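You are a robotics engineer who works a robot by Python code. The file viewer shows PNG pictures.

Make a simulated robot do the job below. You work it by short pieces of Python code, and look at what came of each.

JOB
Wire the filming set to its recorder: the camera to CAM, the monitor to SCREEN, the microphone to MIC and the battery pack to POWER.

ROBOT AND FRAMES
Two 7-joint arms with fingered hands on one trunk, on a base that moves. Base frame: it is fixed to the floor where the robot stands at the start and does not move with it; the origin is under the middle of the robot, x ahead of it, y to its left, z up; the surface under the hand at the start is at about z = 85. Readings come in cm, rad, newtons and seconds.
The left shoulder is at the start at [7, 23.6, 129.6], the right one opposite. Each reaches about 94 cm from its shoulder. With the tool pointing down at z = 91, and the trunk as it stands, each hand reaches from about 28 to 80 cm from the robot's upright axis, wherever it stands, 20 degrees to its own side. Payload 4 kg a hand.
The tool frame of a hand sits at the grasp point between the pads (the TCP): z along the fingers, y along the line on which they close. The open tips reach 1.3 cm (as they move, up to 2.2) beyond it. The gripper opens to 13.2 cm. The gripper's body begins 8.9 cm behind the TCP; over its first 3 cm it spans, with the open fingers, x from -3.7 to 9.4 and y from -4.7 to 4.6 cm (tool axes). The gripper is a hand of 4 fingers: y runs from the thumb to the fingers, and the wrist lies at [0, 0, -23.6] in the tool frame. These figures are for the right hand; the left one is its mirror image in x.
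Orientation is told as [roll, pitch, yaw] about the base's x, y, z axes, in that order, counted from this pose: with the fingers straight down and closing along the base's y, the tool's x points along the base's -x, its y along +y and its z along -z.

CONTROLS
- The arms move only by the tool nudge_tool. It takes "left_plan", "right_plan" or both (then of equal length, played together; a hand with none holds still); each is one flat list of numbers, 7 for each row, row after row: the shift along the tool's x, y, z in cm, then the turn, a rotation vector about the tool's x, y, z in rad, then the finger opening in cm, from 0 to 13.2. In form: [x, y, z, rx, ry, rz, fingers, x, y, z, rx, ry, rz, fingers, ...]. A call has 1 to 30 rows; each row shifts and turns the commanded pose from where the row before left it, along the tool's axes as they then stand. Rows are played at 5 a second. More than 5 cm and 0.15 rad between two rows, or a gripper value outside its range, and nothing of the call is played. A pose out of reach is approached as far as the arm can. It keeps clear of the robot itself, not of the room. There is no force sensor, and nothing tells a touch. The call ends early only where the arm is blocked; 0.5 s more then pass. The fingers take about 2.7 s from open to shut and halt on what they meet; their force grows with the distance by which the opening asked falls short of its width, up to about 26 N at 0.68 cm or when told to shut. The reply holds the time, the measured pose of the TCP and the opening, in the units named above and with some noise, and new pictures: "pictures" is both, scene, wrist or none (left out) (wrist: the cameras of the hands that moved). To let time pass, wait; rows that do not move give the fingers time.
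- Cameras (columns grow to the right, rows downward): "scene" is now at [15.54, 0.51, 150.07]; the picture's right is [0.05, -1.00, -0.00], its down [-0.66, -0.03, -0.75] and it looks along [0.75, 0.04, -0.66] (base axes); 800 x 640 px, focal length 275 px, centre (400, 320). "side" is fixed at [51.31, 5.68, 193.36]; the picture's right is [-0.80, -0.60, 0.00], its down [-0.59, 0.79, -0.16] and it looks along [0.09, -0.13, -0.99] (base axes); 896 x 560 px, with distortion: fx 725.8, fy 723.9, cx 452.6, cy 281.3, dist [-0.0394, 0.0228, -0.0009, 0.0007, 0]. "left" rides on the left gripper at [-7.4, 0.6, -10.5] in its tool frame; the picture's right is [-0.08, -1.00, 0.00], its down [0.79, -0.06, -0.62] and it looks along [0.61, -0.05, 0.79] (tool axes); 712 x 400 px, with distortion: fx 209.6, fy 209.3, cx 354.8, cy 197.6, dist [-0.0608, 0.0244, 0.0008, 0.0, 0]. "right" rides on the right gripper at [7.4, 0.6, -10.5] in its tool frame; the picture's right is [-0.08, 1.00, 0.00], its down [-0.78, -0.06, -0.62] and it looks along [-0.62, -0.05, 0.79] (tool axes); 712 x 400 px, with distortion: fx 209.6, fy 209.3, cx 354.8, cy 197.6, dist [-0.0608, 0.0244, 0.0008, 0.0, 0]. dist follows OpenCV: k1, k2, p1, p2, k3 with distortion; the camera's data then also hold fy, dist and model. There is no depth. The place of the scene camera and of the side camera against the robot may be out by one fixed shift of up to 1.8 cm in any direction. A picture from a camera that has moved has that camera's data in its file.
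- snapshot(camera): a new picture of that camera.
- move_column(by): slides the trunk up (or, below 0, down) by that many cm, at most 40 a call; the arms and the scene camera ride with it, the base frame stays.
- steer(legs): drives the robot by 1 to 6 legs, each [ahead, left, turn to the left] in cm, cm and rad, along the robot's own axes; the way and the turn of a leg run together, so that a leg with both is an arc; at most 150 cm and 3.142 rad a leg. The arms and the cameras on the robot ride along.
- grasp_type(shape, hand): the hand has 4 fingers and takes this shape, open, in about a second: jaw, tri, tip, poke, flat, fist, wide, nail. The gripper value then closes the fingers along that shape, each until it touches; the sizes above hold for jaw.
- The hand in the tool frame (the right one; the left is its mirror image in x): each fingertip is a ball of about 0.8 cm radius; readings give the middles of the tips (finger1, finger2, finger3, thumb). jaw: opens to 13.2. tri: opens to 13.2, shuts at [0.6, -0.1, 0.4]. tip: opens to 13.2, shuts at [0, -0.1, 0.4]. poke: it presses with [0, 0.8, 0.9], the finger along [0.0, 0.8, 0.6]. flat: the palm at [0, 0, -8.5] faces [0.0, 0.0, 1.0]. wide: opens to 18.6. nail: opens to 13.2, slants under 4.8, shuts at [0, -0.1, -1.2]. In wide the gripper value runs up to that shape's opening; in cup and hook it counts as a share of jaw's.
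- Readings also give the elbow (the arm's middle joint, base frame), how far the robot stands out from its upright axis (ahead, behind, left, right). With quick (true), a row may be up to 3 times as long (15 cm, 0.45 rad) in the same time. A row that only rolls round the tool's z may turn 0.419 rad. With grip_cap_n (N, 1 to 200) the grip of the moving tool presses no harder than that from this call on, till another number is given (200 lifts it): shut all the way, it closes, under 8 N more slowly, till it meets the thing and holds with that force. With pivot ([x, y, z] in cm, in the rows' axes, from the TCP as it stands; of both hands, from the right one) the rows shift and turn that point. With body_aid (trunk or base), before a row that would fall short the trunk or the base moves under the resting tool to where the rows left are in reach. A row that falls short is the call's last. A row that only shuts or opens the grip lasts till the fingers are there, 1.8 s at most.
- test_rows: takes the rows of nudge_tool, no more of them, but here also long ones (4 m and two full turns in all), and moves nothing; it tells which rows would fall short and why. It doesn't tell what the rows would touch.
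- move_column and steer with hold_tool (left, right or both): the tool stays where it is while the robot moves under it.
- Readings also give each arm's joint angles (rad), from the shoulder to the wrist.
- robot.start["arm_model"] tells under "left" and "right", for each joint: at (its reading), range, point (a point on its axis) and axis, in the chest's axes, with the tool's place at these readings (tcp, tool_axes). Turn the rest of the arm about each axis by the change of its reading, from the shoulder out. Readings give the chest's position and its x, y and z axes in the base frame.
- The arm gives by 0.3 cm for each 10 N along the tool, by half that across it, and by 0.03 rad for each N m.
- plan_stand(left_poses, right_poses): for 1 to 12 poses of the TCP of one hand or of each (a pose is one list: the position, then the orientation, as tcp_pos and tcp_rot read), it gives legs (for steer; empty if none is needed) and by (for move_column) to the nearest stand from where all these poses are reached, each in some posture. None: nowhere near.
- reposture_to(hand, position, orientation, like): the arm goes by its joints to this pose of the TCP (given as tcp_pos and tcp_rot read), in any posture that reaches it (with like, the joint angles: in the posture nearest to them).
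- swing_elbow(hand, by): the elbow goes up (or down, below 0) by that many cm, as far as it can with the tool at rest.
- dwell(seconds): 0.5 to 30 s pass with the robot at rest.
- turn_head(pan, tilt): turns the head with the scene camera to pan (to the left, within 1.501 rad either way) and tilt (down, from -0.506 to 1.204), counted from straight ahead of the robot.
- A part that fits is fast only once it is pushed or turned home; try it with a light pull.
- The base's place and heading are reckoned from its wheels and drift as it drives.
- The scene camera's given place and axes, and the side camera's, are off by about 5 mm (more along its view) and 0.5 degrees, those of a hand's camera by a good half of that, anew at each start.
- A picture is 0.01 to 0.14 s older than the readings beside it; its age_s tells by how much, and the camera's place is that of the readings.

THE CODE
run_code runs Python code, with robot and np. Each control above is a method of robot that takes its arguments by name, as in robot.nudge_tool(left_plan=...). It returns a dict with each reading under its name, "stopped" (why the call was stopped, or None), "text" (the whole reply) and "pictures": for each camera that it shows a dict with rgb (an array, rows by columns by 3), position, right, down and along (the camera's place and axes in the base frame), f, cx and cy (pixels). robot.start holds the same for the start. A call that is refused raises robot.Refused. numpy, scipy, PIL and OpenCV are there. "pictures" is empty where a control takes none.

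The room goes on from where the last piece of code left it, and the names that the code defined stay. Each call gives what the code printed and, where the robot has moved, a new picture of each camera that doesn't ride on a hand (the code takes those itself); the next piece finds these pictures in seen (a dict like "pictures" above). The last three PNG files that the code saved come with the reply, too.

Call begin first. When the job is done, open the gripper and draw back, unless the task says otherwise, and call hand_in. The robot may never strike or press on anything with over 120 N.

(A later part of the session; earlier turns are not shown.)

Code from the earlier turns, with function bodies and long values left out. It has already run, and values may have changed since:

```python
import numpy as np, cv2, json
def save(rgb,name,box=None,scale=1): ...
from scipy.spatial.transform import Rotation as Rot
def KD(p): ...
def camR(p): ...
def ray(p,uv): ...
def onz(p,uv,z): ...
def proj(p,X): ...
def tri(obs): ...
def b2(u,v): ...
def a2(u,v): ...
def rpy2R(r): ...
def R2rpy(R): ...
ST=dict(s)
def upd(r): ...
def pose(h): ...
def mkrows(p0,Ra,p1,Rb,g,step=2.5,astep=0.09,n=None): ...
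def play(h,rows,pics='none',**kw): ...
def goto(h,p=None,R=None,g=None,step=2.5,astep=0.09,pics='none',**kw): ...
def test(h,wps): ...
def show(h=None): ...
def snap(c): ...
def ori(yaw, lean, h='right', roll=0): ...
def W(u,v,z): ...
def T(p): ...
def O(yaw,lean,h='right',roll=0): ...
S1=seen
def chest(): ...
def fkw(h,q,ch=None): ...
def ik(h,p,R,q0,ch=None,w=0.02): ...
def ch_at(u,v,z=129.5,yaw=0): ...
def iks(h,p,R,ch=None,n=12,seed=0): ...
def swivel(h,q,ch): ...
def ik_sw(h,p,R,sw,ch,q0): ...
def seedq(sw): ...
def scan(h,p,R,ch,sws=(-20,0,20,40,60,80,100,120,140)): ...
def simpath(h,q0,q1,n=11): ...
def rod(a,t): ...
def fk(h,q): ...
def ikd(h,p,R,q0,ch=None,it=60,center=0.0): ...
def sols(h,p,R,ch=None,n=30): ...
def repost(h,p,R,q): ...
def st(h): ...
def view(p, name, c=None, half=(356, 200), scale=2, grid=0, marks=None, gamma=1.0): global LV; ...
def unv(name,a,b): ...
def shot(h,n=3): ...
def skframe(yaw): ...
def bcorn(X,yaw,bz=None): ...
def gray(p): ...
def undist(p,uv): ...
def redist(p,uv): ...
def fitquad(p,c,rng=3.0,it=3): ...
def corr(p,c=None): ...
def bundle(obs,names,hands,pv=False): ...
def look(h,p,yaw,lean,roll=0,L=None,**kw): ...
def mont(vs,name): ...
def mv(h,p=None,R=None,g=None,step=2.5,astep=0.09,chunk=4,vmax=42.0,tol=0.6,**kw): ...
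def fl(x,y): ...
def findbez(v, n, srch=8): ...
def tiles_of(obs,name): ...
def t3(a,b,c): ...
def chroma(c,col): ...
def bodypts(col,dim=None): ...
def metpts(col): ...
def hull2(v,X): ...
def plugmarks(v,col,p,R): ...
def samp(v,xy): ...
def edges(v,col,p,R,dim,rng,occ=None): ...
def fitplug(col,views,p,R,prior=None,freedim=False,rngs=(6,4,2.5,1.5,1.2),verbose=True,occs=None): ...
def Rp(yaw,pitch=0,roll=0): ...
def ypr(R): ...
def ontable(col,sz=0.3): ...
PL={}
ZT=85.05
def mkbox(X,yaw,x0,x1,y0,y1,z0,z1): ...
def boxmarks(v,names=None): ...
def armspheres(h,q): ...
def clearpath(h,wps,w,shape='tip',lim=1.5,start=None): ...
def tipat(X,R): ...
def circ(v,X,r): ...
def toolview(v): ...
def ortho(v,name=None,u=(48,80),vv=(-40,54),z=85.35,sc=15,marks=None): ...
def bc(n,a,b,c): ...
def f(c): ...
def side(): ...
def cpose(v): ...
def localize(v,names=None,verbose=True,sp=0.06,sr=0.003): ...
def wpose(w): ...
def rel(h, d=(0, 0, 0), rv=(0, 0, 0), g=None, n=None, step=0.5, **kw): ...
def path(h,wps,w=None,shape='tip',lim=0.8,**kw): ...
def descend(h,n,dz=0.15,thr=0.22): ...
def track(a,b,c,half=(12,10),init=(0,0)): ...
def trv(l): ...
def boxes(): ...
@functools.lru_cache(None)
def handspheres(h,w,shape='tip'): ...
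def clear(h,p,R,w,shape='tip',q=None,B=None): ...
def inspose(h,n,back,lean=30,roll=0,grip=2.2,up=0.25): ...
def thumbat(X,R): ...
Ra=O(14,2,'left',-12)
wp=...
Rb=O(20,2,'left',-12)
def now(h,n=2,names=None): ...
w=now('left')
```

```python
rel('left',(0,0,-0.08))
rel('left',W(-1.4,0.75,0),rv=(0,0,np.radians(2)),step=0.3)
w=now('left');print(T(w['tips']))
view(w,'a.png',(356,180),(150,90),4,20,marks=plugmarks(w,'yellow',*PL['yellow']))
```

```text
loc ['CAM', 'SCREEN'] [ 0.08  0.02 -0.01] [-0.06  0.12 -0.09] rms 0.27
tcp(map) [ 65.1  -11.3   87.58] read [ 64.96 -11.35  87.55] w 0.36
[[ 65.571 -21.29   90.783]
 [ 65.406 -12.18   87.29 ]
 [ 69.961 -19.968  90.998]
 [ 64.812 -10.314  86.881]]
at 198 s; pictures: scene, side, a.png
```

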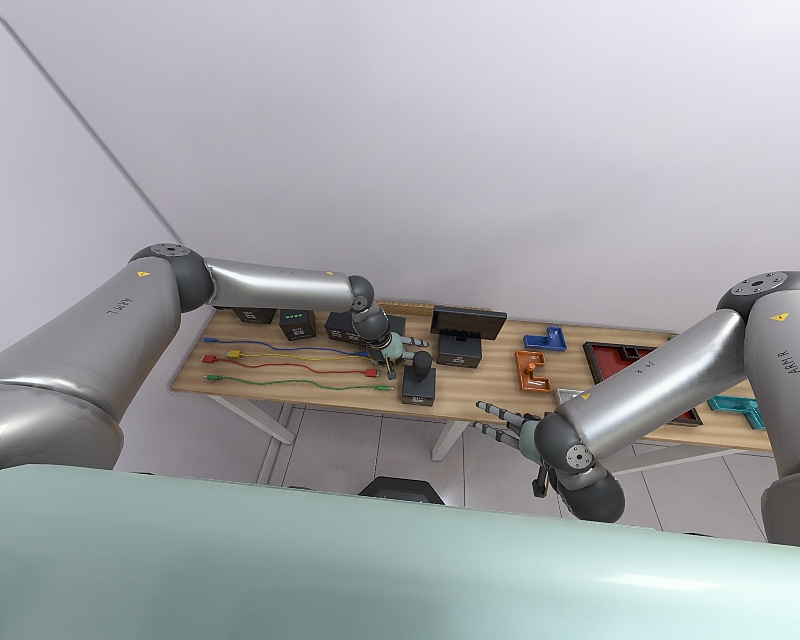

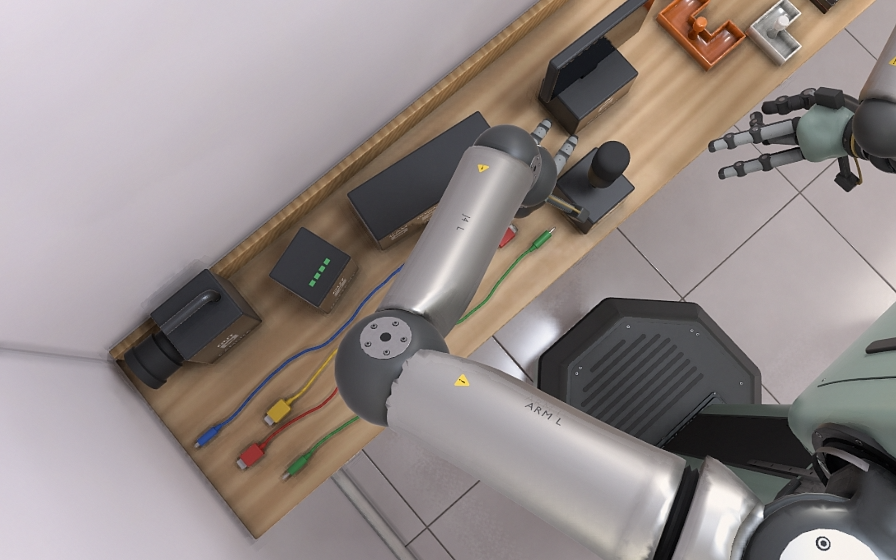

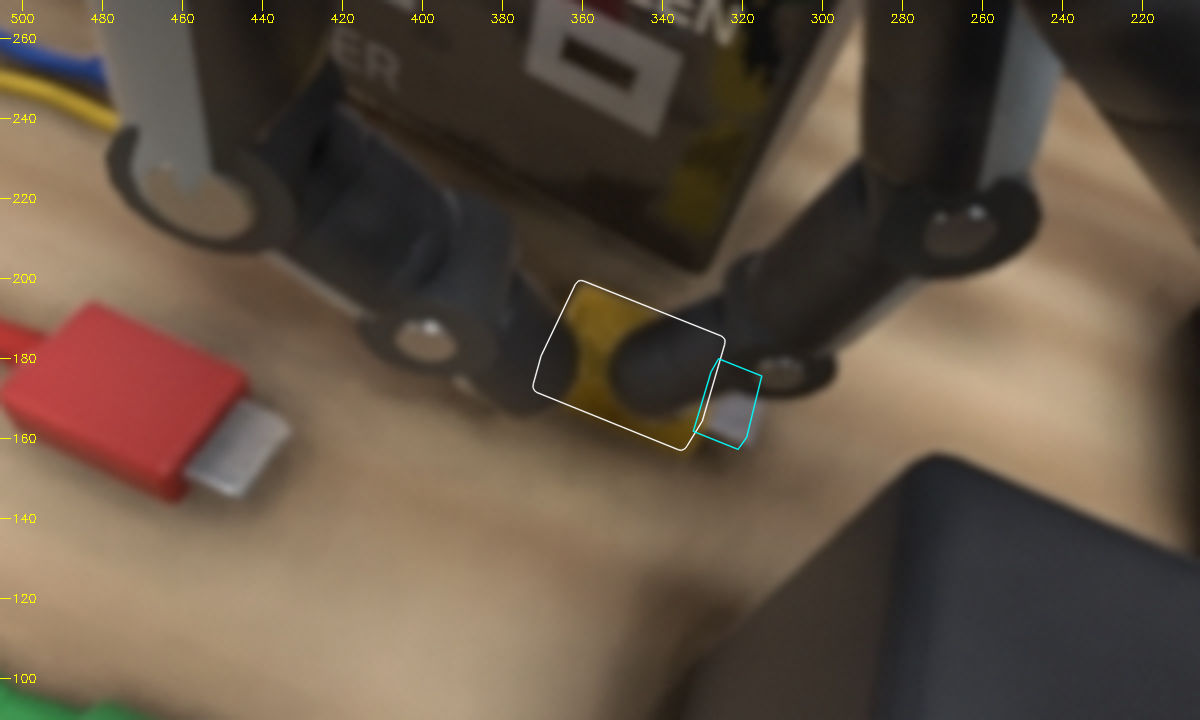

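```python
rel('left',(0,0,1.3))
Ra=O(4,4,'left',-5);Rb=O(6,2,'left',-5)
wp=[(tipat(W(68.0,-11.4,88.3),Ra),Ra),(tipat(W(68.15,-11.4,86.45),Ra),Ra),(tipat(W(65.3,-11.0,86.45),Rb),Rb),(tipat(W(66,-10,89),Rb),Rb)]
path('left',wp,lim=1.2)
mv('left',*wp[0],step=1,astep=0.05)
w=now('left');print(T(w['tips']))
PL['yellow']=fitplug('yellow',[w],*PL['yellow'],ontable('yellow',0.05));print(T(PL['yellow'][0]),ypr(PL['yellow'][1]))
view(w,'a.png',(356,180),(150,90),4,20,marks=plugmarks(w,'yellow',*PL['yellow'])+boxmarks(w,['rec']))
```

```text
clear left [(('f2tip', 'rec'), (0.3, 2.0)), (('thtip', 'table'), (0.5, 2.0)), (('f1', 'micbase'), (0.52, 3.0)), (('thtip', 'rec'), (0.66, 2.0)), (('f2tip', 'table'), (0.69, 3.0)), (('th', 'rec'), (0.98, 2.0)), (('f2', 'rec'), (1.14, 2.0))] jmargin 0.43
every row is in reach
loc [] [0. 0. 0.] [0. 0. 0.] rms 0.00
tcp(map) [ 68.09 -11.3   88.95] read [ 67.92 -11.36  88.8 ] w 0.36
[[ 66.505 -21.503  90.843]
 [ 68.222 -12.176  88.547]
 [ 71.064 -21.118  91.216]
 [ 68.018 -10.192  88.382]]
yellow n [114] rms px 0.18 sd [0.013 0.006 0.025] [0.2 0.2 0.2] 
[ 66.598 -13.228  85.704] [-88.343   0.002  -0.003]
at 201 s; pictures: scene, side, a.png
```

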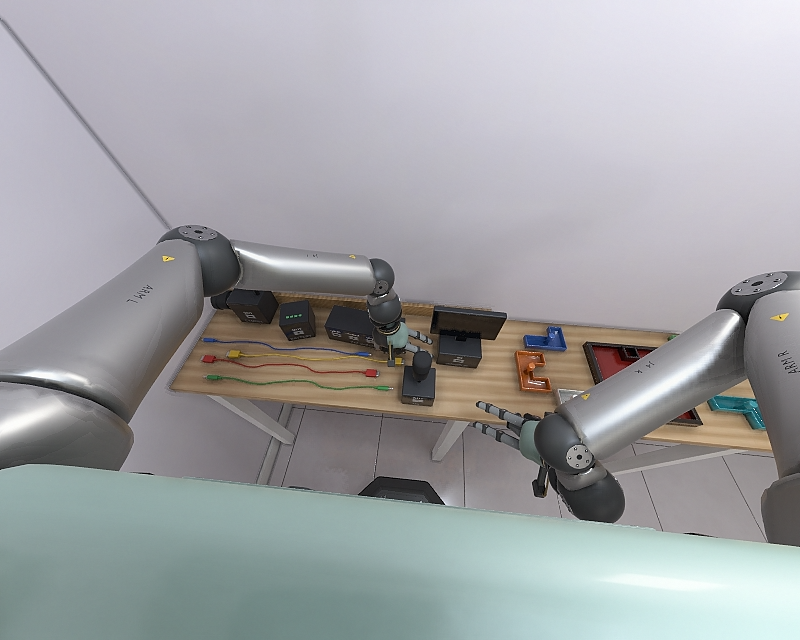

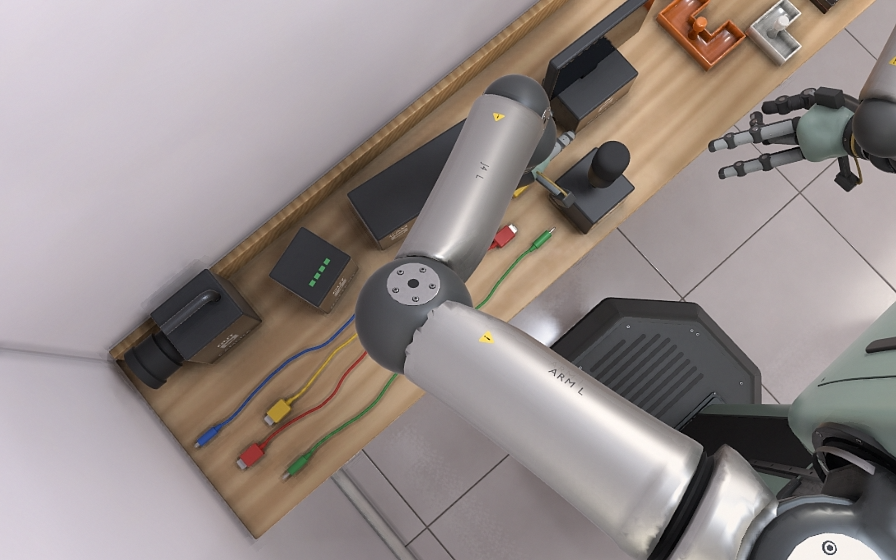

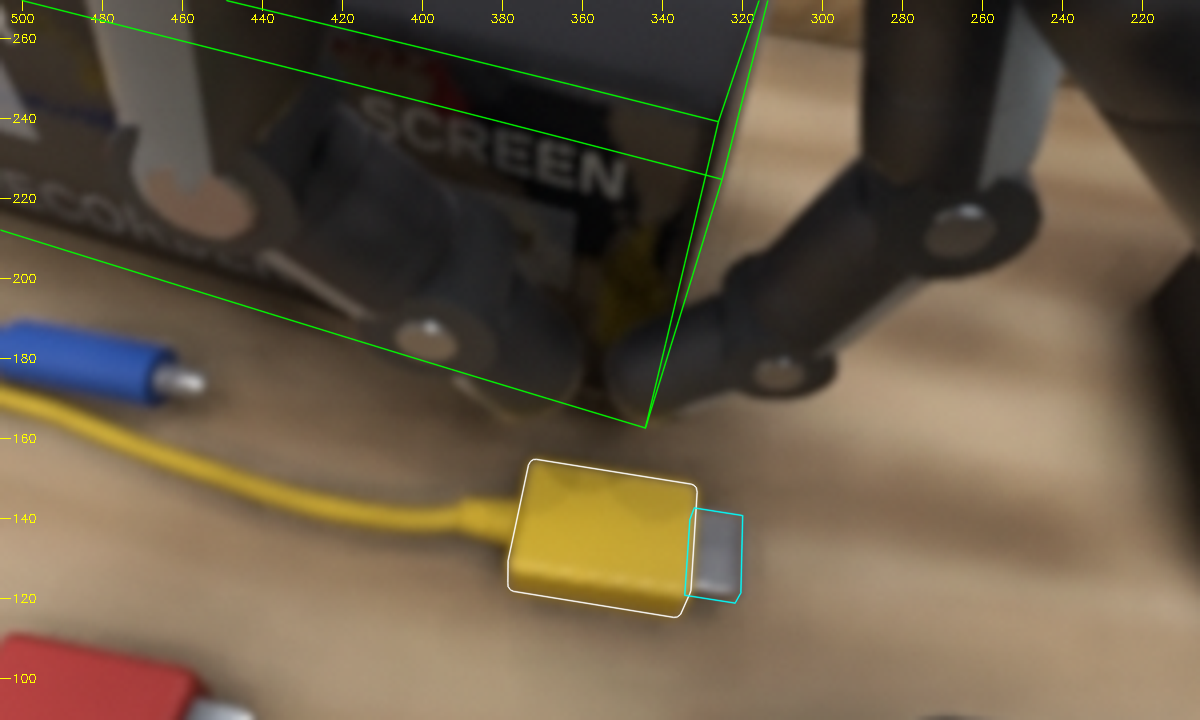

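```python
rel('left',W(0.3,-0.3,-1.0))
D=descend('left',5,dz=0.2,thr=0.25)
w=now('left');print(T(w['tips']))
view(w,'a.png',(356,180),(150,90),4,20,marks=plugmarks(w,'yellow',*PL['yellow']))
```

```text
0 [ 68.35 -11.79  87.61] lag 0.00 tipz 87.21 87.66 [0. 0. 0. 0. 0. 0. 0. 0. 0.] 0.36
 1 [ 68.41 -11.74  87.39] lag -0.01 tipz 87.00 87.5 [0. 0. 0. 0. 0. 0. 0. 0. 0.] 0.36
 2 [ 68.19 -11.67  87.32] lag 0.11 tipz 86.92 87.25 [0. 0. 0. 0. 0. 0. 0. 0. 0.] 0.36
 3 [ 68.33 -11.8   87.03] lag 0.02 tipz 86.63 87.01 [0. 0. 0. 0. 0. 0. 0. 0. 0.] 0.36
 4 [ 68.29 -11.77  86.84] lag 0.03 tipz 86.44 86.69 [0. 0. 0. 0. 0. 0. 0. 0. 0.] 0.36
 5 [ 68.37 -11.69  86.56] lag -0.05 tipz 86.16 86.59 [0. 0. 0. 0. 0. 0. 0. 0. 0.] 0.36
loc ['POWER'] [ 0.12  0.01 -0.03] [ 0.    0.08 -0.03] rms 0.23
tcp(map) [ 68.34 -11.56  86.58] read [ 68.23 -11.56  86.59] w 0.36
[[ 66.78  -21.771  88.459]
 [ 68.473 -12.437  86.173]
 [ 71.339 -21.379  88.816]
 [ 68.265 -10.454  86.012]]
at 209 s; pictures: scene, side, a.png
```

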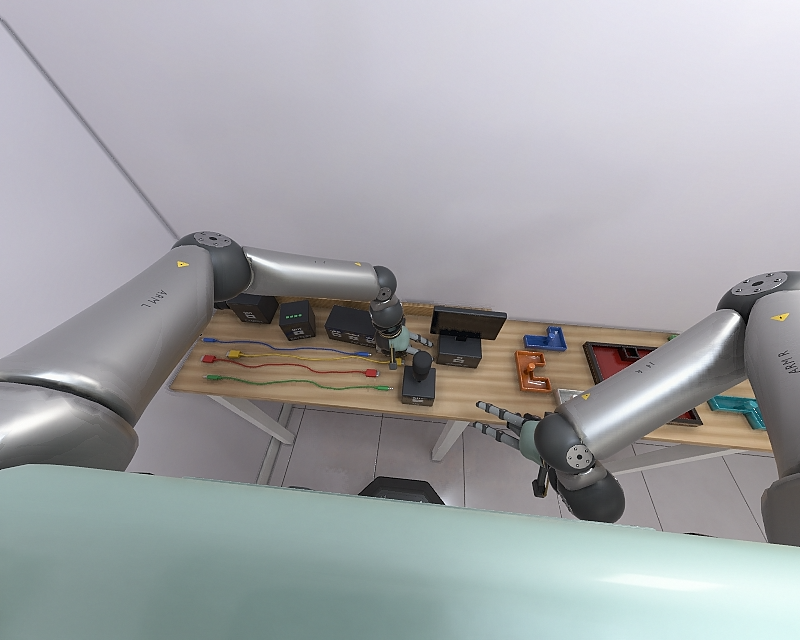

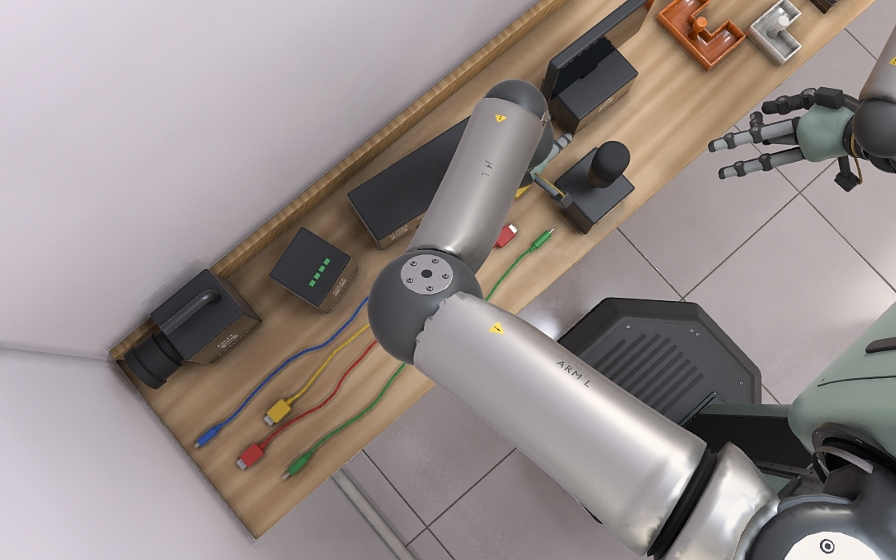

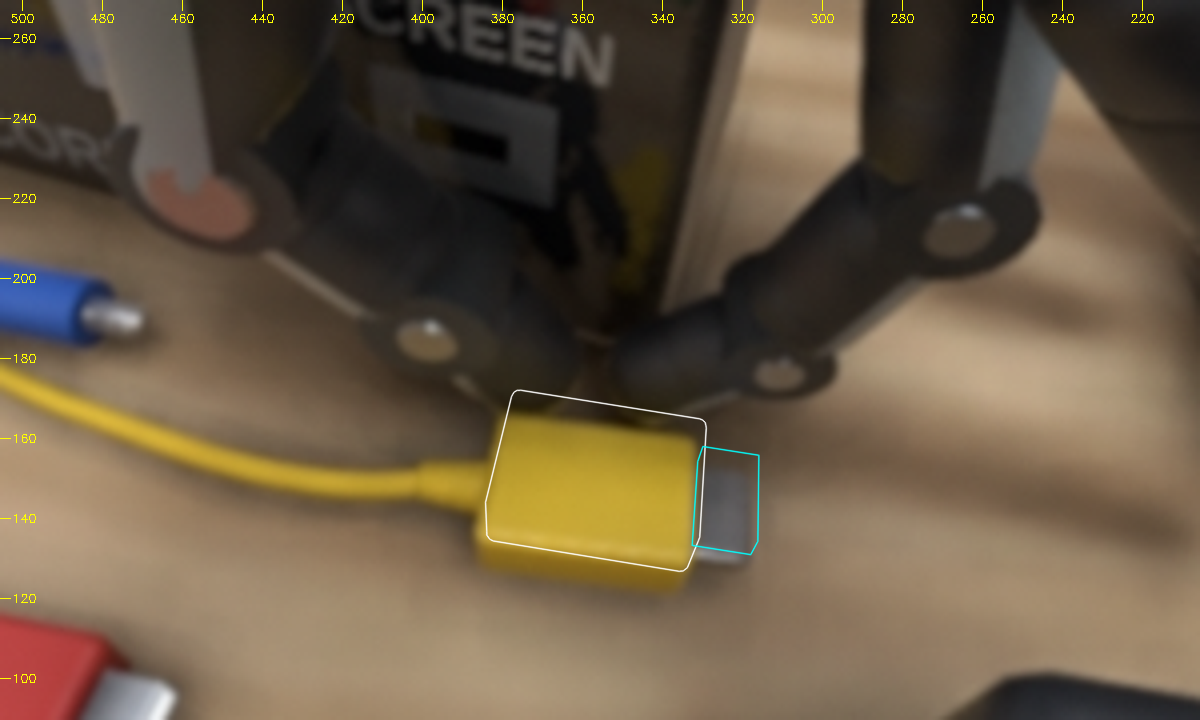

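```python
rel('left',W(-2.6,0.5,0.1),rv=(0,0,np.radians(2)),step=0.3)
w=now('left');print(T(w['tips']))
a=view(w,None,(356,180),(150,70),4,20)
rel('left',W(0.6,0,0),step=0.5);rel('left',W(0.3,0.8,2.6),step=1)
w=now('left')
PL['yellow']=fitplug('yellow',[w],PL['yellow'][0]+W(-2.9,0.4,0),Rp(-85),ontable('yellow',0.05),rngs=(10,8,6,4,2.5,1.5,1.2));print(T(PL['yellow'][0]),ypr(PL['yellow'][1]))
b=view(w,None,(356,160),(150,70),4,20,marks=plugmarks(w,'yellow',*PL['yellow'])+plugmarks(w,'red',*PL['red']))
save(np.vstack([a,b]),'a.png')
```

```text
loc ['CAM', 'SCREEN'] [ 0.13  0.03 -0.04] [-0.05  0.08 -0.18] rms 0.23
tcp(map) [ 65.62 -11.15  86.76] read [ 65.68 -11.23  86.7 ] w 0.36
[[ 64.432 -21.412  88.629]
 [ 65.783 -12.02   86.353]
 [ 68.975 -20.857  88.974]
 [ 65.504 -10.045  86.196]]
loc [] [0. 0. 0.] [0. 0. 0.] rms 0.00
tcp(map) [ 66.61 -10.6   89.45] read [ 66.57 -10.62  89.3 ] w 0.36
yellow n [119] rms px 0.19 sd [0.01  0.006 0.025] [0.2 0.2 0.2] 
[ 63.554 -13.337  85.524] [-91.759   0.117   0.06 ]
at 213 s; pictures: scene, side, a.png
```

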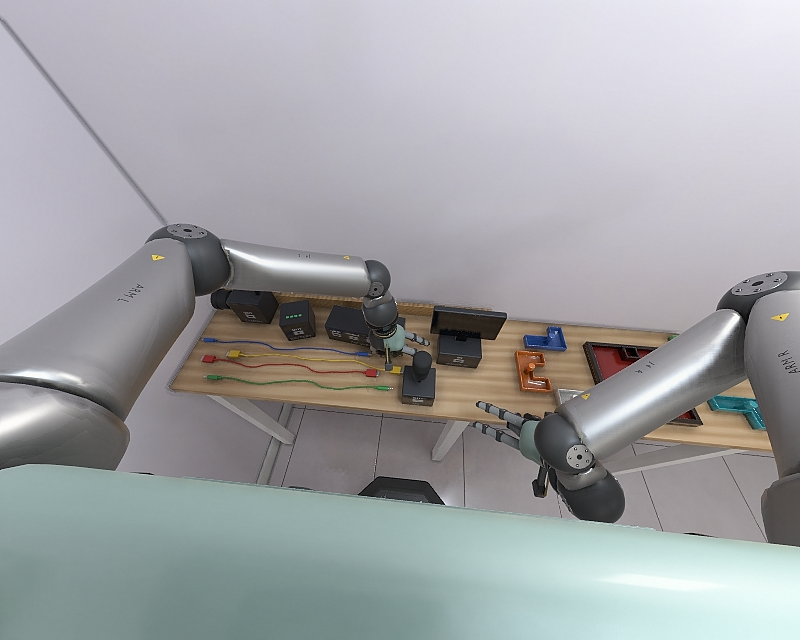

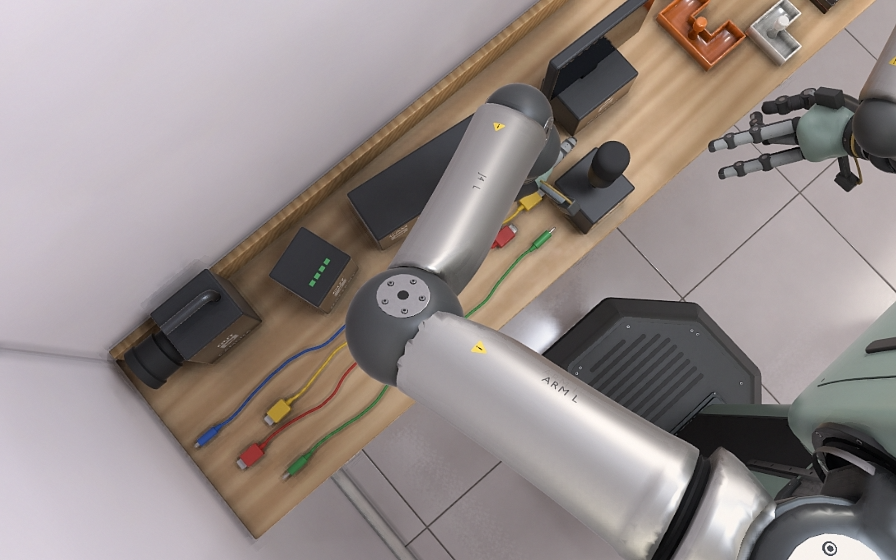

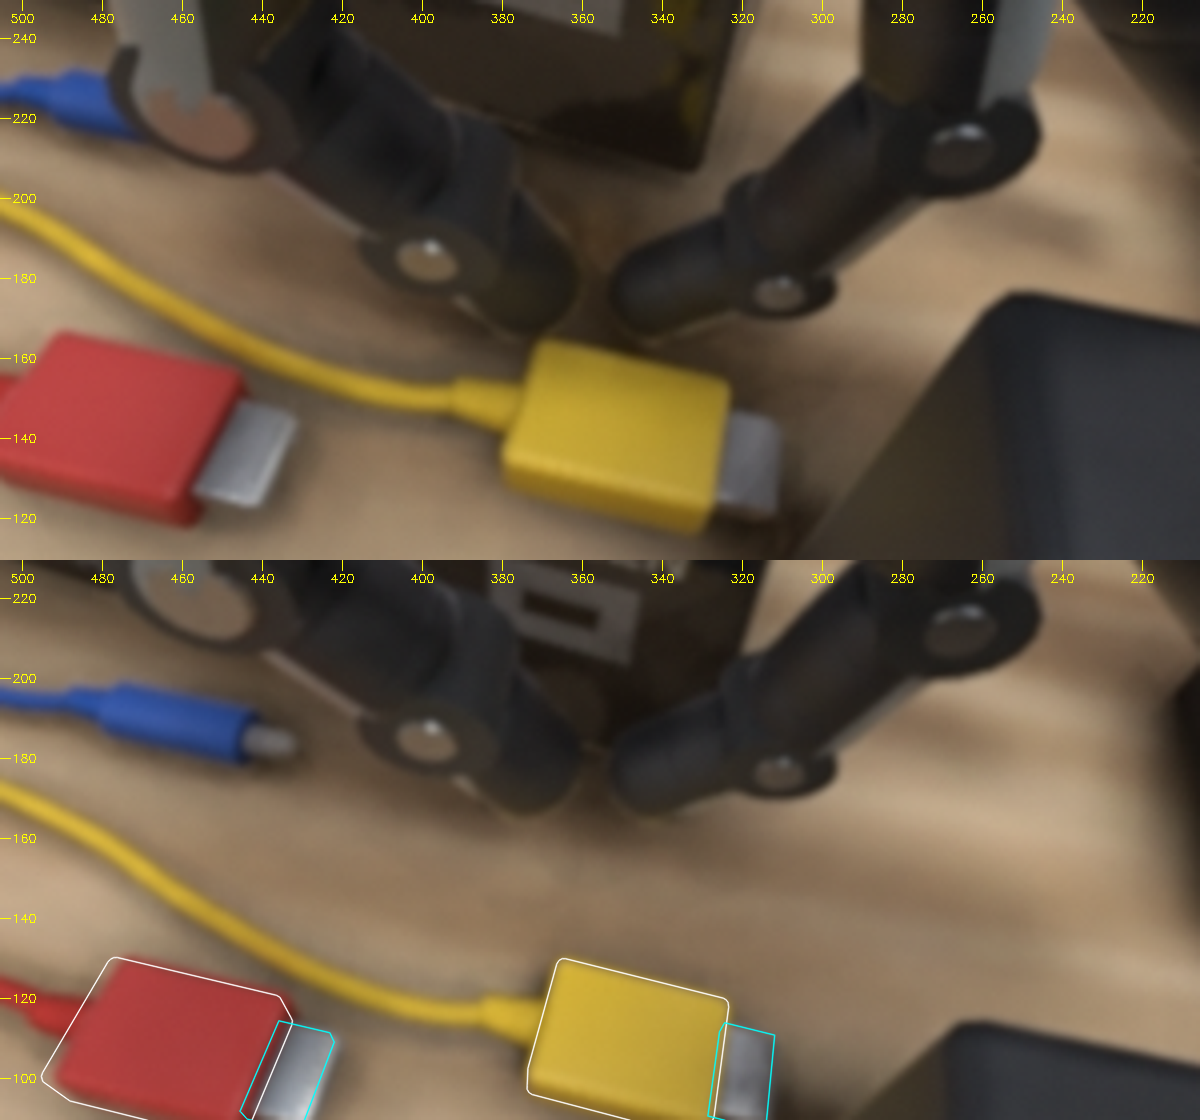

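```python
Ra=O(6,2,'left',-5)
wp=[(W(66,-7,93),Ra),(W(63,2,97),Ra),(W(63,2,97),O(-45,20,'left')),(W(63,-2,95),O(-92,30,'left'))]
if path('left',wp,lim=1.5):
    for p,R in wp: mv('left',p,R,step=2)
st('left')
for cap,g in[(2,0),(4,0),(8,0),(200,0)]:
    rel('left',g=1.0,n=1);upd(robot.dwell(seconds=1))
    rel('left',g=g,n=1,grip_cap_n=cap);a=ST['left_fingertips'];upd(robot.dwell(seconds=3));print(cap,g,a,'\n   ',ST['left_fingertips'])
rel('left',g=3.0,n=1);upd(robot.dwell(seconds=1));print(ST['left_fingertips'])
```

```text
clear left [] jmargin 0.34
every row is in reach
left uvz [63.11 -2.1  95.06] yaw -91.8 lean 30.2 roll -0.1 w 0.37 elbow [ 47.  31. 138.] q [1.489, 0.853, -2.1, 1.799, -0.602, 0.164, -0.703] chest [ 16.3 -16.9 141.8]
2 0 [[-2.29, 9.83, -0.96], [0.03, 0.72, 0.54], [2.26, 9.8, -0.8], [-0.08, -0.73, 0.36]] 
    [[-2.33, 9.49, -0.6], [0.0, 0.69, 0.66], [2.34, 9.3, -0.41], [-0.08, -0.73, 0.36]]
4 0 [[-2.36, 9.95, -1.0], [0.02, 0.69, 0.49], [2.3, 10.06, -1.06], [0.02, -0.71, 0.48]] 
    [[-2.41, 8.65, -0.14], [0.02, 0.53, 0.49], [2.32, 8.59, -0.03], [0.02, -0.71, 0.48]]
8 0 [[-2.31, 9.73, -0.72], [-0.03, 0.46, 0.45], [2.32, 9.84, -0.73], [0.05, -0.65, 0.42]] 
    [[-2.28, 7.64, 0.42], [-0.03, 0.46, 0.45], [2.33, 7.8, 0.44], [0.06, -0.73, 0.36]]
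200 0 [[-2.26, 10.12, -1.12], [0.05, 0.55, 0.49], [2.28, 10.12, -1.09], [-0.03, -0.79, 0.28]] 
    [[-2.27, 7.84, 0.42], [0.02, 0.38, 0.42], [2.37, 7.86, 0.44], [0.02, -0.51, 0.22]]
[[-2.39, 10.18, -1.29], [-0.03, 2.3, 0.47], [2.28, 10.23, -1.24], [-0.07, -2.46, 0.31]]
at 250 s; pictures: scene, side
```

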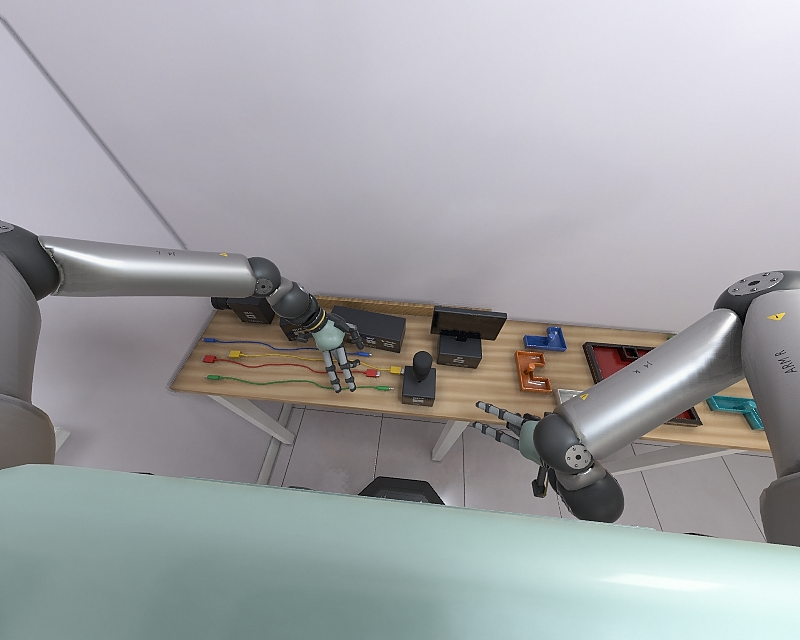

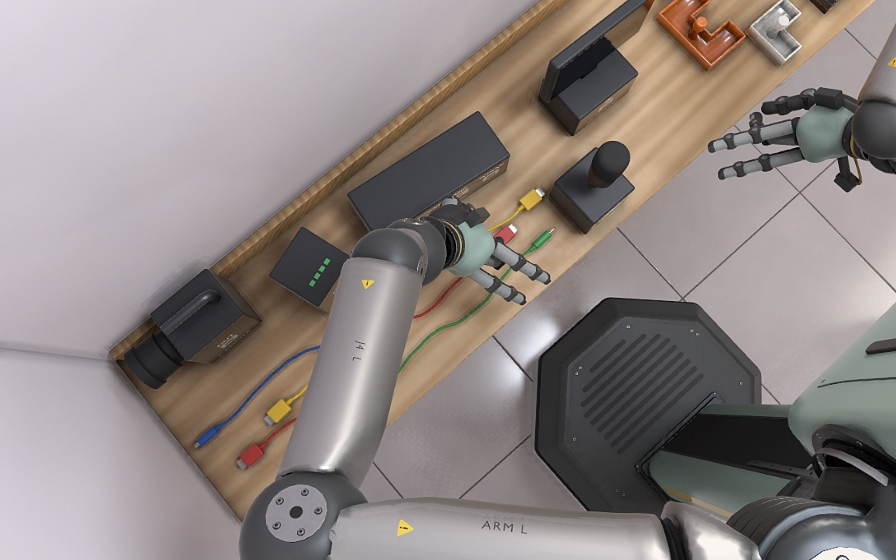

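```python
def pickpose(h,pp,RR,dz,lean=30,grip=2.25,roll=0,dyaw=0,zc=0.9):
    yaw=ypr(RR)[0];R=O(yaw+dyaw,lean,h,roll);X=pp-RR[:,0]*grip;X=np.array([X[0],X[1],ZT+zc+dz])
    return X-R@np.array([0,-0.08,.4]),R
wp=[pickpose('left',*PL['yellow'],3.0)]
if path('left',wp+[pickpose('left',*PL['yellow'],0)],lim=1.2):
    mv('left',*wp[0],step=1.5)
    w=now('left')
    P_=fitplug('yellow',[w],*PL['yellow'],ontable('yellow',0.1));print(T(P_[0]),ypr(P_[1]));print(T(w['tips']))
    view(w,'a.png',(356,180),(150,90),4,20,marks=plugmarks(w,'yellow',*P_)+boxmarks(w,['rec','micbase']))
```

```text
clear left [(('f2tip', 'table'), (0.1, 2.0)), (('thtip', 'table'), (0.1, 2.0)), (('th', 'rec'), (0.16, 1.33)), (('f1', 'table'), (0.27, 2.0))] jmargin 0.47
every row is in reach
loc ['SCREEN'] [-0.19 -0.04 -0.17] [ 0.05 -0.2  -0.06] rms 0.23
tcp(map) [ 63.47 -10.92  89.2 ] read [ 63.57 -11.06  89.32] w 2.99
yellow n [92] rms px 0.24 sd [0.013 0.038 0.027] [0.2 0.2 0.3] 
[ 63.546 -13.299  85.521] [-92.212  -0.123  -0.069]
[[ 53.388  -7.872  89.09 ]
 [ 61.167 -11.058  88.775]
 [ 53.196 -11.933  91.389]
 [ 65.928 -11.102  88.907]]
at 254 s; pictures: scene, side, a.png
```

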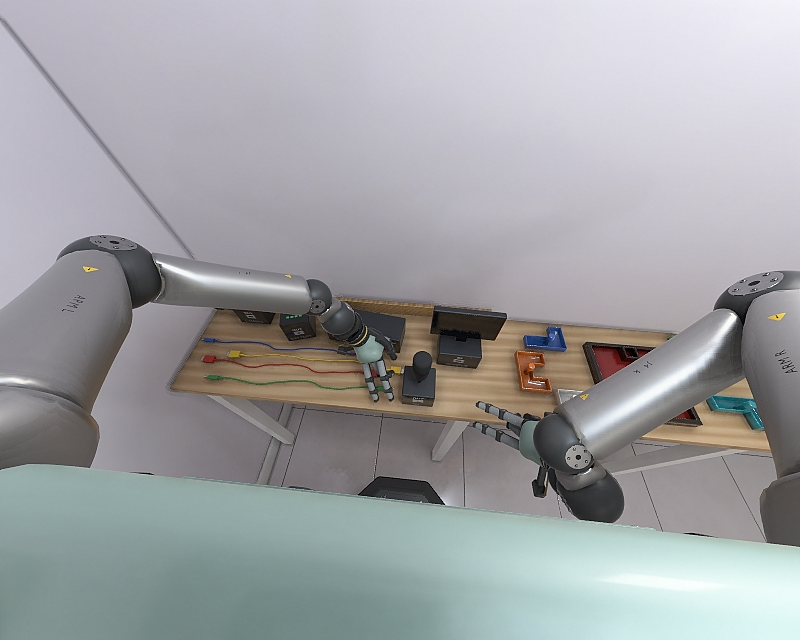

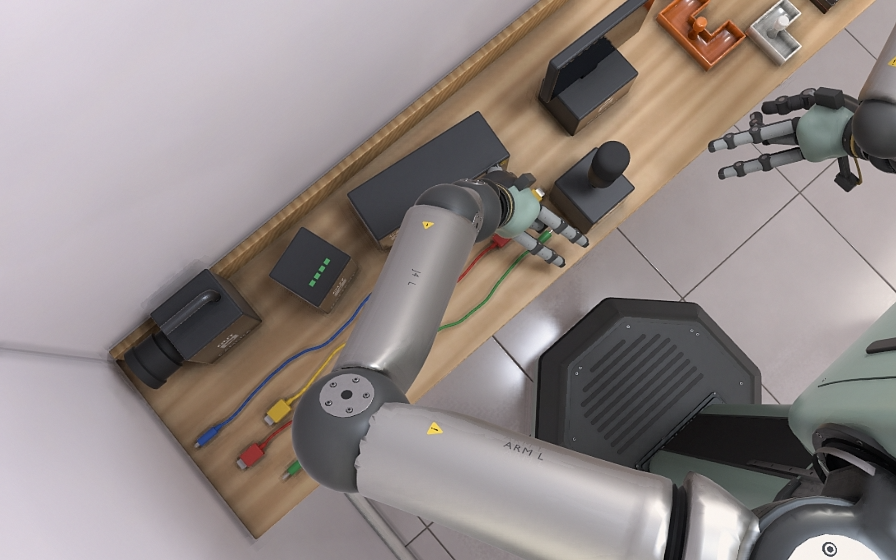

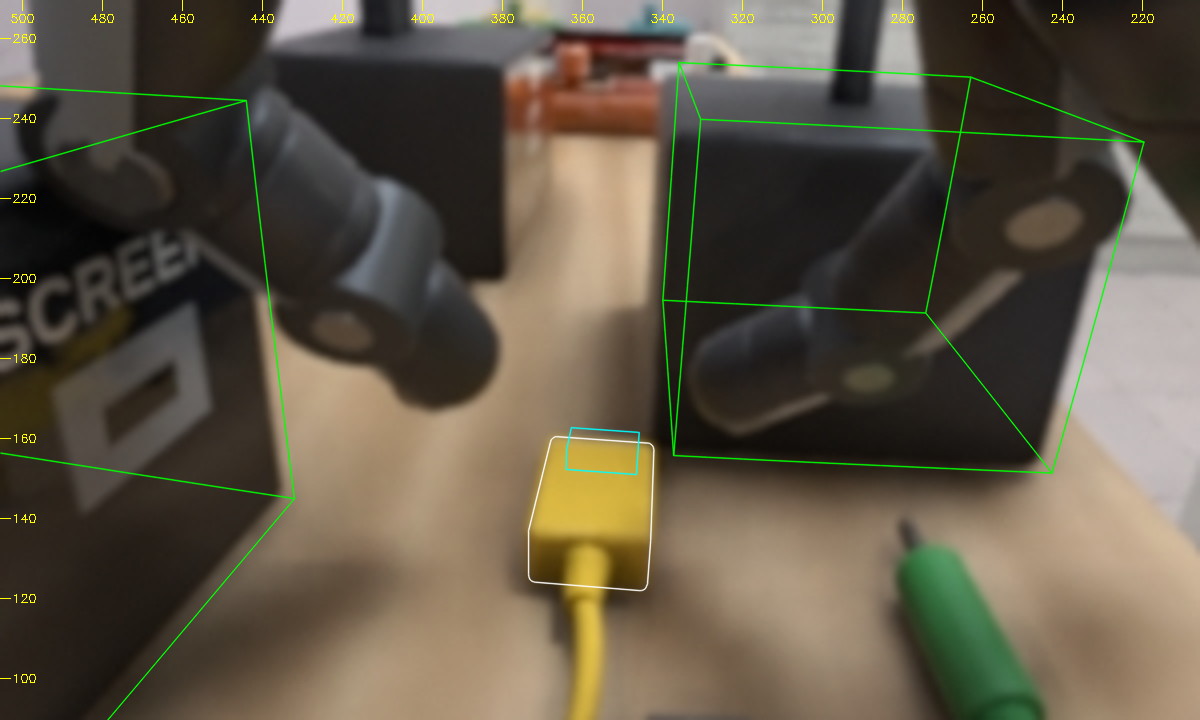

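```python
def inhand(w,P_):
    # plug's shoulder and axes in a level frame at the pinch's middle: x along the hand's heading
    p,R=w['p'],w['R'];h=w['h'];m=(w['tips'][1]+w['tips'][3])/2
    yv=R[:,1]*(1 if h=='right' else -1);yv=np.array([yv[0],yv[1],0]);yv/=np.linalg.norm(yv);xv=np.cross(yv,[0,0,1.]);F=np.c_[xv,yv,[0,0,1.]]
    d=F.T@(P_[0]-m);a=Rot.from_matrix(F.T@P_[1]).as_euler('ZYX',degrees=True)*[1,-1,1]
    print('shoulder from pinch (fwd,left,up)',d.round(2),'yaw,pitch,roll',a.round(1));return d,a,F
d,a,F=inhand(w,P_)
rel('left',F@np.array([d[0]-2.25,d[1],-2.0]),step=0.7)
w=now('left');P_=fitplug('yellow',[w],*P_,ontable('yellow',0.3));print(T(P_[0]),ypr(P_[1]));d,a,F=inhand(w,P_)
view(w,'a.png',(356,190),(150,70),4,20,marks=plugmarks(w,'yellow',*P_))
```

```text
shoulder from pinch (fwd,left,up) [ 2.22  0.07 -3.32] yaw,pitch,roll [-0.3 -0.1 -0.1]
loc [] [0. 0. 0.] [0. 0. 0.] rms 0.00
tcp(map) [ 63.43 -10.74  87.4 ] read [ 63.38 -10.78  87.42] w 2.99
yellow n [90] rms px 0.24 sd [0.015 0.044 0.025] [0.2 0.2 0.3] 
[ 63.61  -13.329  85.582] [-93.386  -0.082  -0.18 ]
shoulder from pinch (fwd,left,up) [ 2.43  0.18 -1.45] yaw,pitch,roll [-1.6 -0.1 -0.2]
at 256 s; pictures: scene, side, a.png
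```

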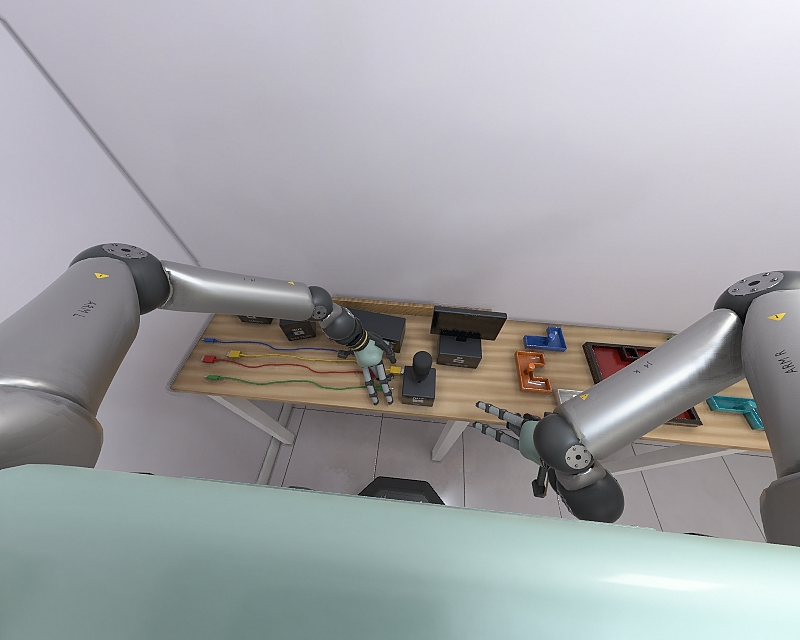

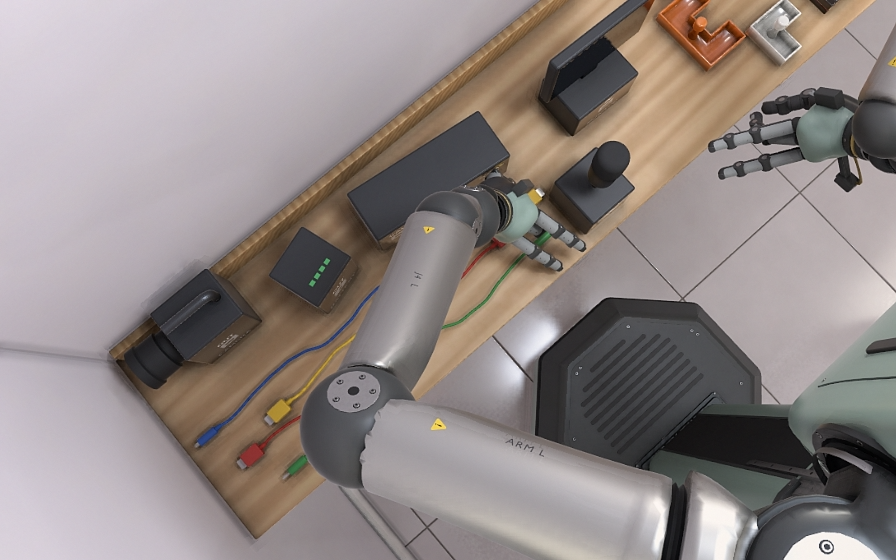

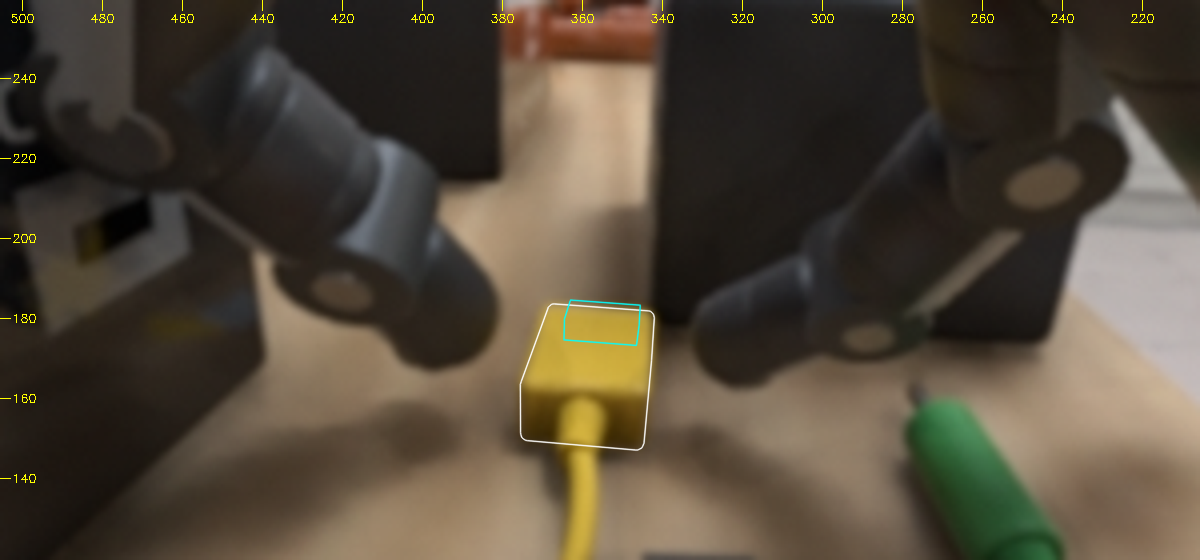

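```python
def devshift(ref=None,cur=None):
    ref=ref or S1['side'];cur=cur or snap('side');o={}
    for n,c in dict(recL=(350,195),recR=(478,113),bat=(303,229),batF=(272,275),cam=(208,270),mon=(636,72),monL=(548,64),mic=(612,143),micF=(633,189)).items():
        try: o[n]=(track(ref,cur,c,(7,7))*0.145).round(2).tolist()
        except Exception: o[n]=None
    print(o)
devshift()
rel('left',g=2.65,n=1)
rel('left',F@np.array([0.15,0.15,-0.45]))
D=descend('left',6,dz=0.15,thr=0.3)
w=now('left');P_=fitplug('yellow',[w],*P_,ontable('yellow',0.3));print(T(P_[0]),ypr(P_[1]));d,a,F=inhand(w,P_)
view(w,'a.png',(356,190),(150,70),4,20,marks=plugmarks(w,'yellow',*P_))
```

```text
{'recL': [0.0, 0.0], 'recR': [-0.01, 0.0], 'bat': [0.0, -0.0], 'batF': [0.01, -0.01], 'cam': [0.0, -0.0], 'mon': [0.0, 0.0], 'monL': [-0.01, 0.01], 'mic': [-0.0, 0.0], 'micF': [0.02, 0.02]}
 0 [ 63.65 -10.82  86.94] lag 0.00 tipz 86.59 86.95 [0. 0. 0. 0. 0. 0. 0. 0. 0.] 2.47
 1 [ 63.71 -11.    86.74] lag -0.05 tipz 86.39 86.85 [0. 0. 0. 0. 0. 0. 0. 0. 0.] 2.44
 2 [ 63.82 -11.02  86.47] lag -0.17 tipz 86.12 86.62 [ 0.    0.    0.    0.    0.    0.    0.    0.17 -0.16] 2.55
loc [] [0. 0. 0.] [0. 0. 0.] rms 0.00
tcp(map) [ 63.79 -11.03  86.45] read [ 63.62 -10.95  86.64] w 2.63
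yellow n [91] rms px 0.25 sd [0.017 0.038 0.019] [0.2 0.2 0.4] 
[ 63.787 -13.352  85.479] [-92.832  -0.169  -0.017]
shoulder from pinch (fwd,left,up) [ 2.12 -0.05 -0.58] yaw,pitch,roll [-1.1 -0.2 -0. ]
at 260 s; pictures: scene, side, a.png
```

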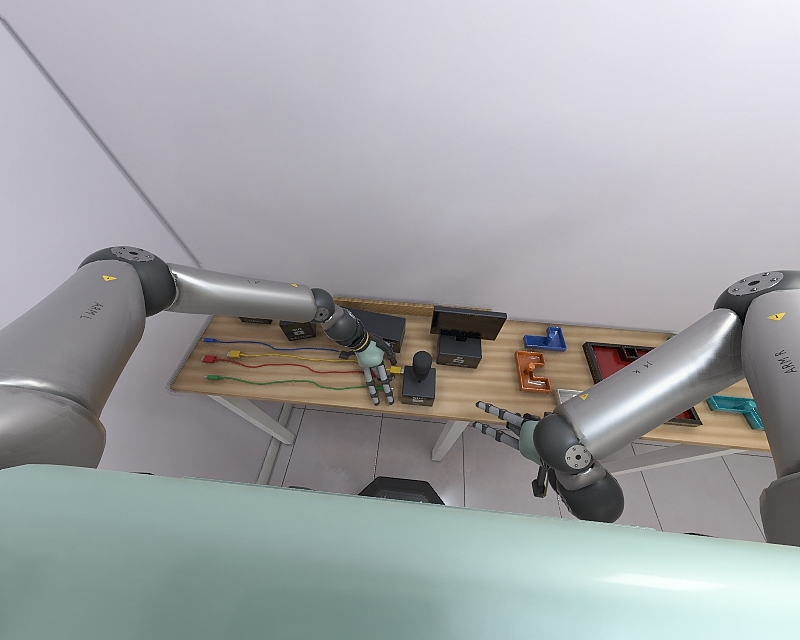

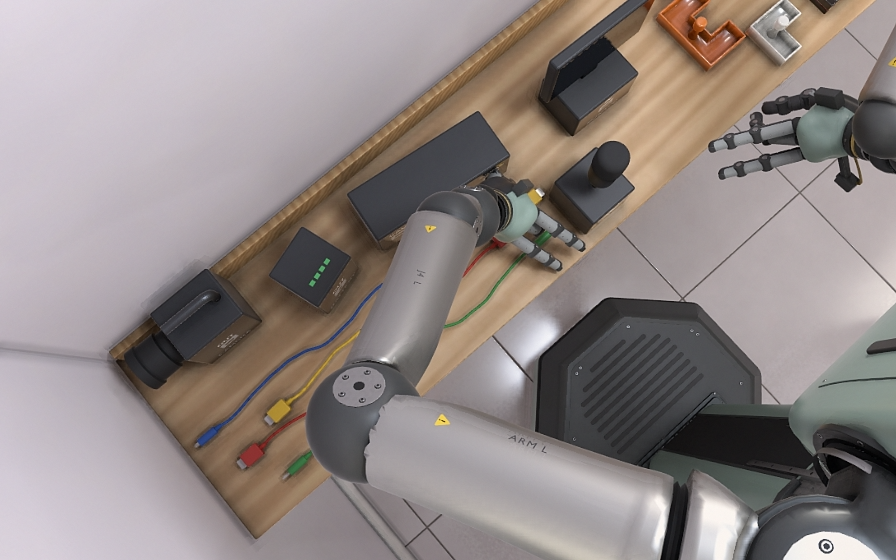

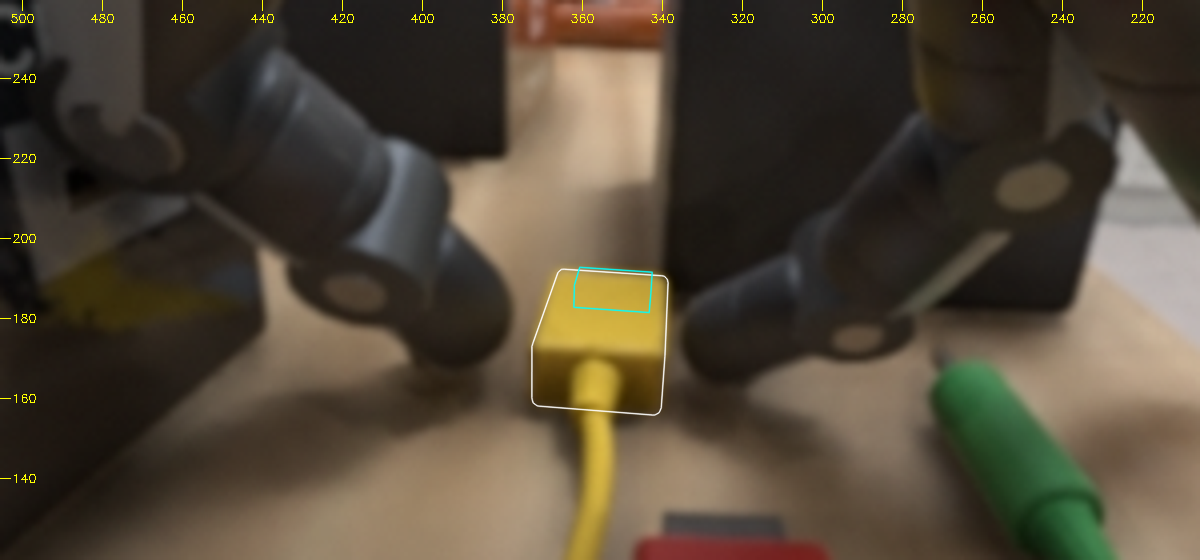

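```python
w0=w
for i in range(4):
    rel('left',(0,0,-0.12));upd(robot.dwell(seconds=.5));v=shot('left',1)
    print(i,'plug',track(w0,v,(356,172),(16,18)).round(2),'thumb',track(w0,v,(416,187),(10,8)).round(2),'finger',track(w0,v,(291,175),(9,6)).round(2),'f1',track(w0,v,(148,144),(14,8)).round(2),'z',cpose(v)[0][2].round(2),ST['left_fingertips'])
w=now('left');P_=fitplug('yellow',[w],*P_,ontable('yellow',0.3));print(T(P_[0]),ypr(P_[1]));d,a,F=inhand(w,P_)
view(w,'a.png',(356,190),(150,70),4,20,marks=plugmarks(w,'yellow',*P_))
```

```text
0 plug [-0.89  0.28] thumb [ 0.5  -0.51] finger [-0.02 -0.01] f1 [-0.02  0.03] z 86.49 [[-2.27, 10.35, -1.35], [0.0, 2.1, 0.54], [2.26, 10.24, -1.35], [0.04, -2.27, 0.38]]
1 plug [-0.76  0.77] thumb [-0.12 -0.05] finger [-0.16  0.04] f1 [-0.04  0.01] z 86.46 [[-2.27, 10.35, -1.35], [0.0, 2.1, 0.54], [2.26, 10.24, -1.35], [0.11, -2.26, 0.32]]
2 plug [-1.36  1.  ] thumb [-0.11 -0.48] finger [-1.38  0.18] f1 [-0.06  0.05] z 86.43 [[-2.27, 10.35, -1.35], [0.0, 2.1, 0.54], [2.26, 10.24, -1.35], [0.02, -2.28, 0.39]]
3 plug [-1.74  1.22] thumb [-0.21 -0.41] finger [-1.79  0.25] f1 [-0.08  0.06] z 86.41 [[-2.27, 10.35, -1.35], [0.02, 2.1, 0.53], [2.26, 10.24, -1.35], [0.02, -2.28, 0.39]]
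loc [] [0. 0. 0.] [0. 0. 0.] rms 0.00
tcp(map) [ 63.72 -11.13  86.49] read [ 63.6  -11.08  86.57] w 2.65
yellow n [88] rms px 0.26 sd [0.015 0.043 0.021] [0.2 0.2 0.4] 
[ 63.715 -13.412  85.622] [-92.175  -0.207   0.007]
shoulder from pinch (fwd,left,up) [ 2.03 -0.03 -0.48] yaw,pitch,roll [-0.5 -0.2  0. ]
at 265 s; pictures: scene, side, a.png
```

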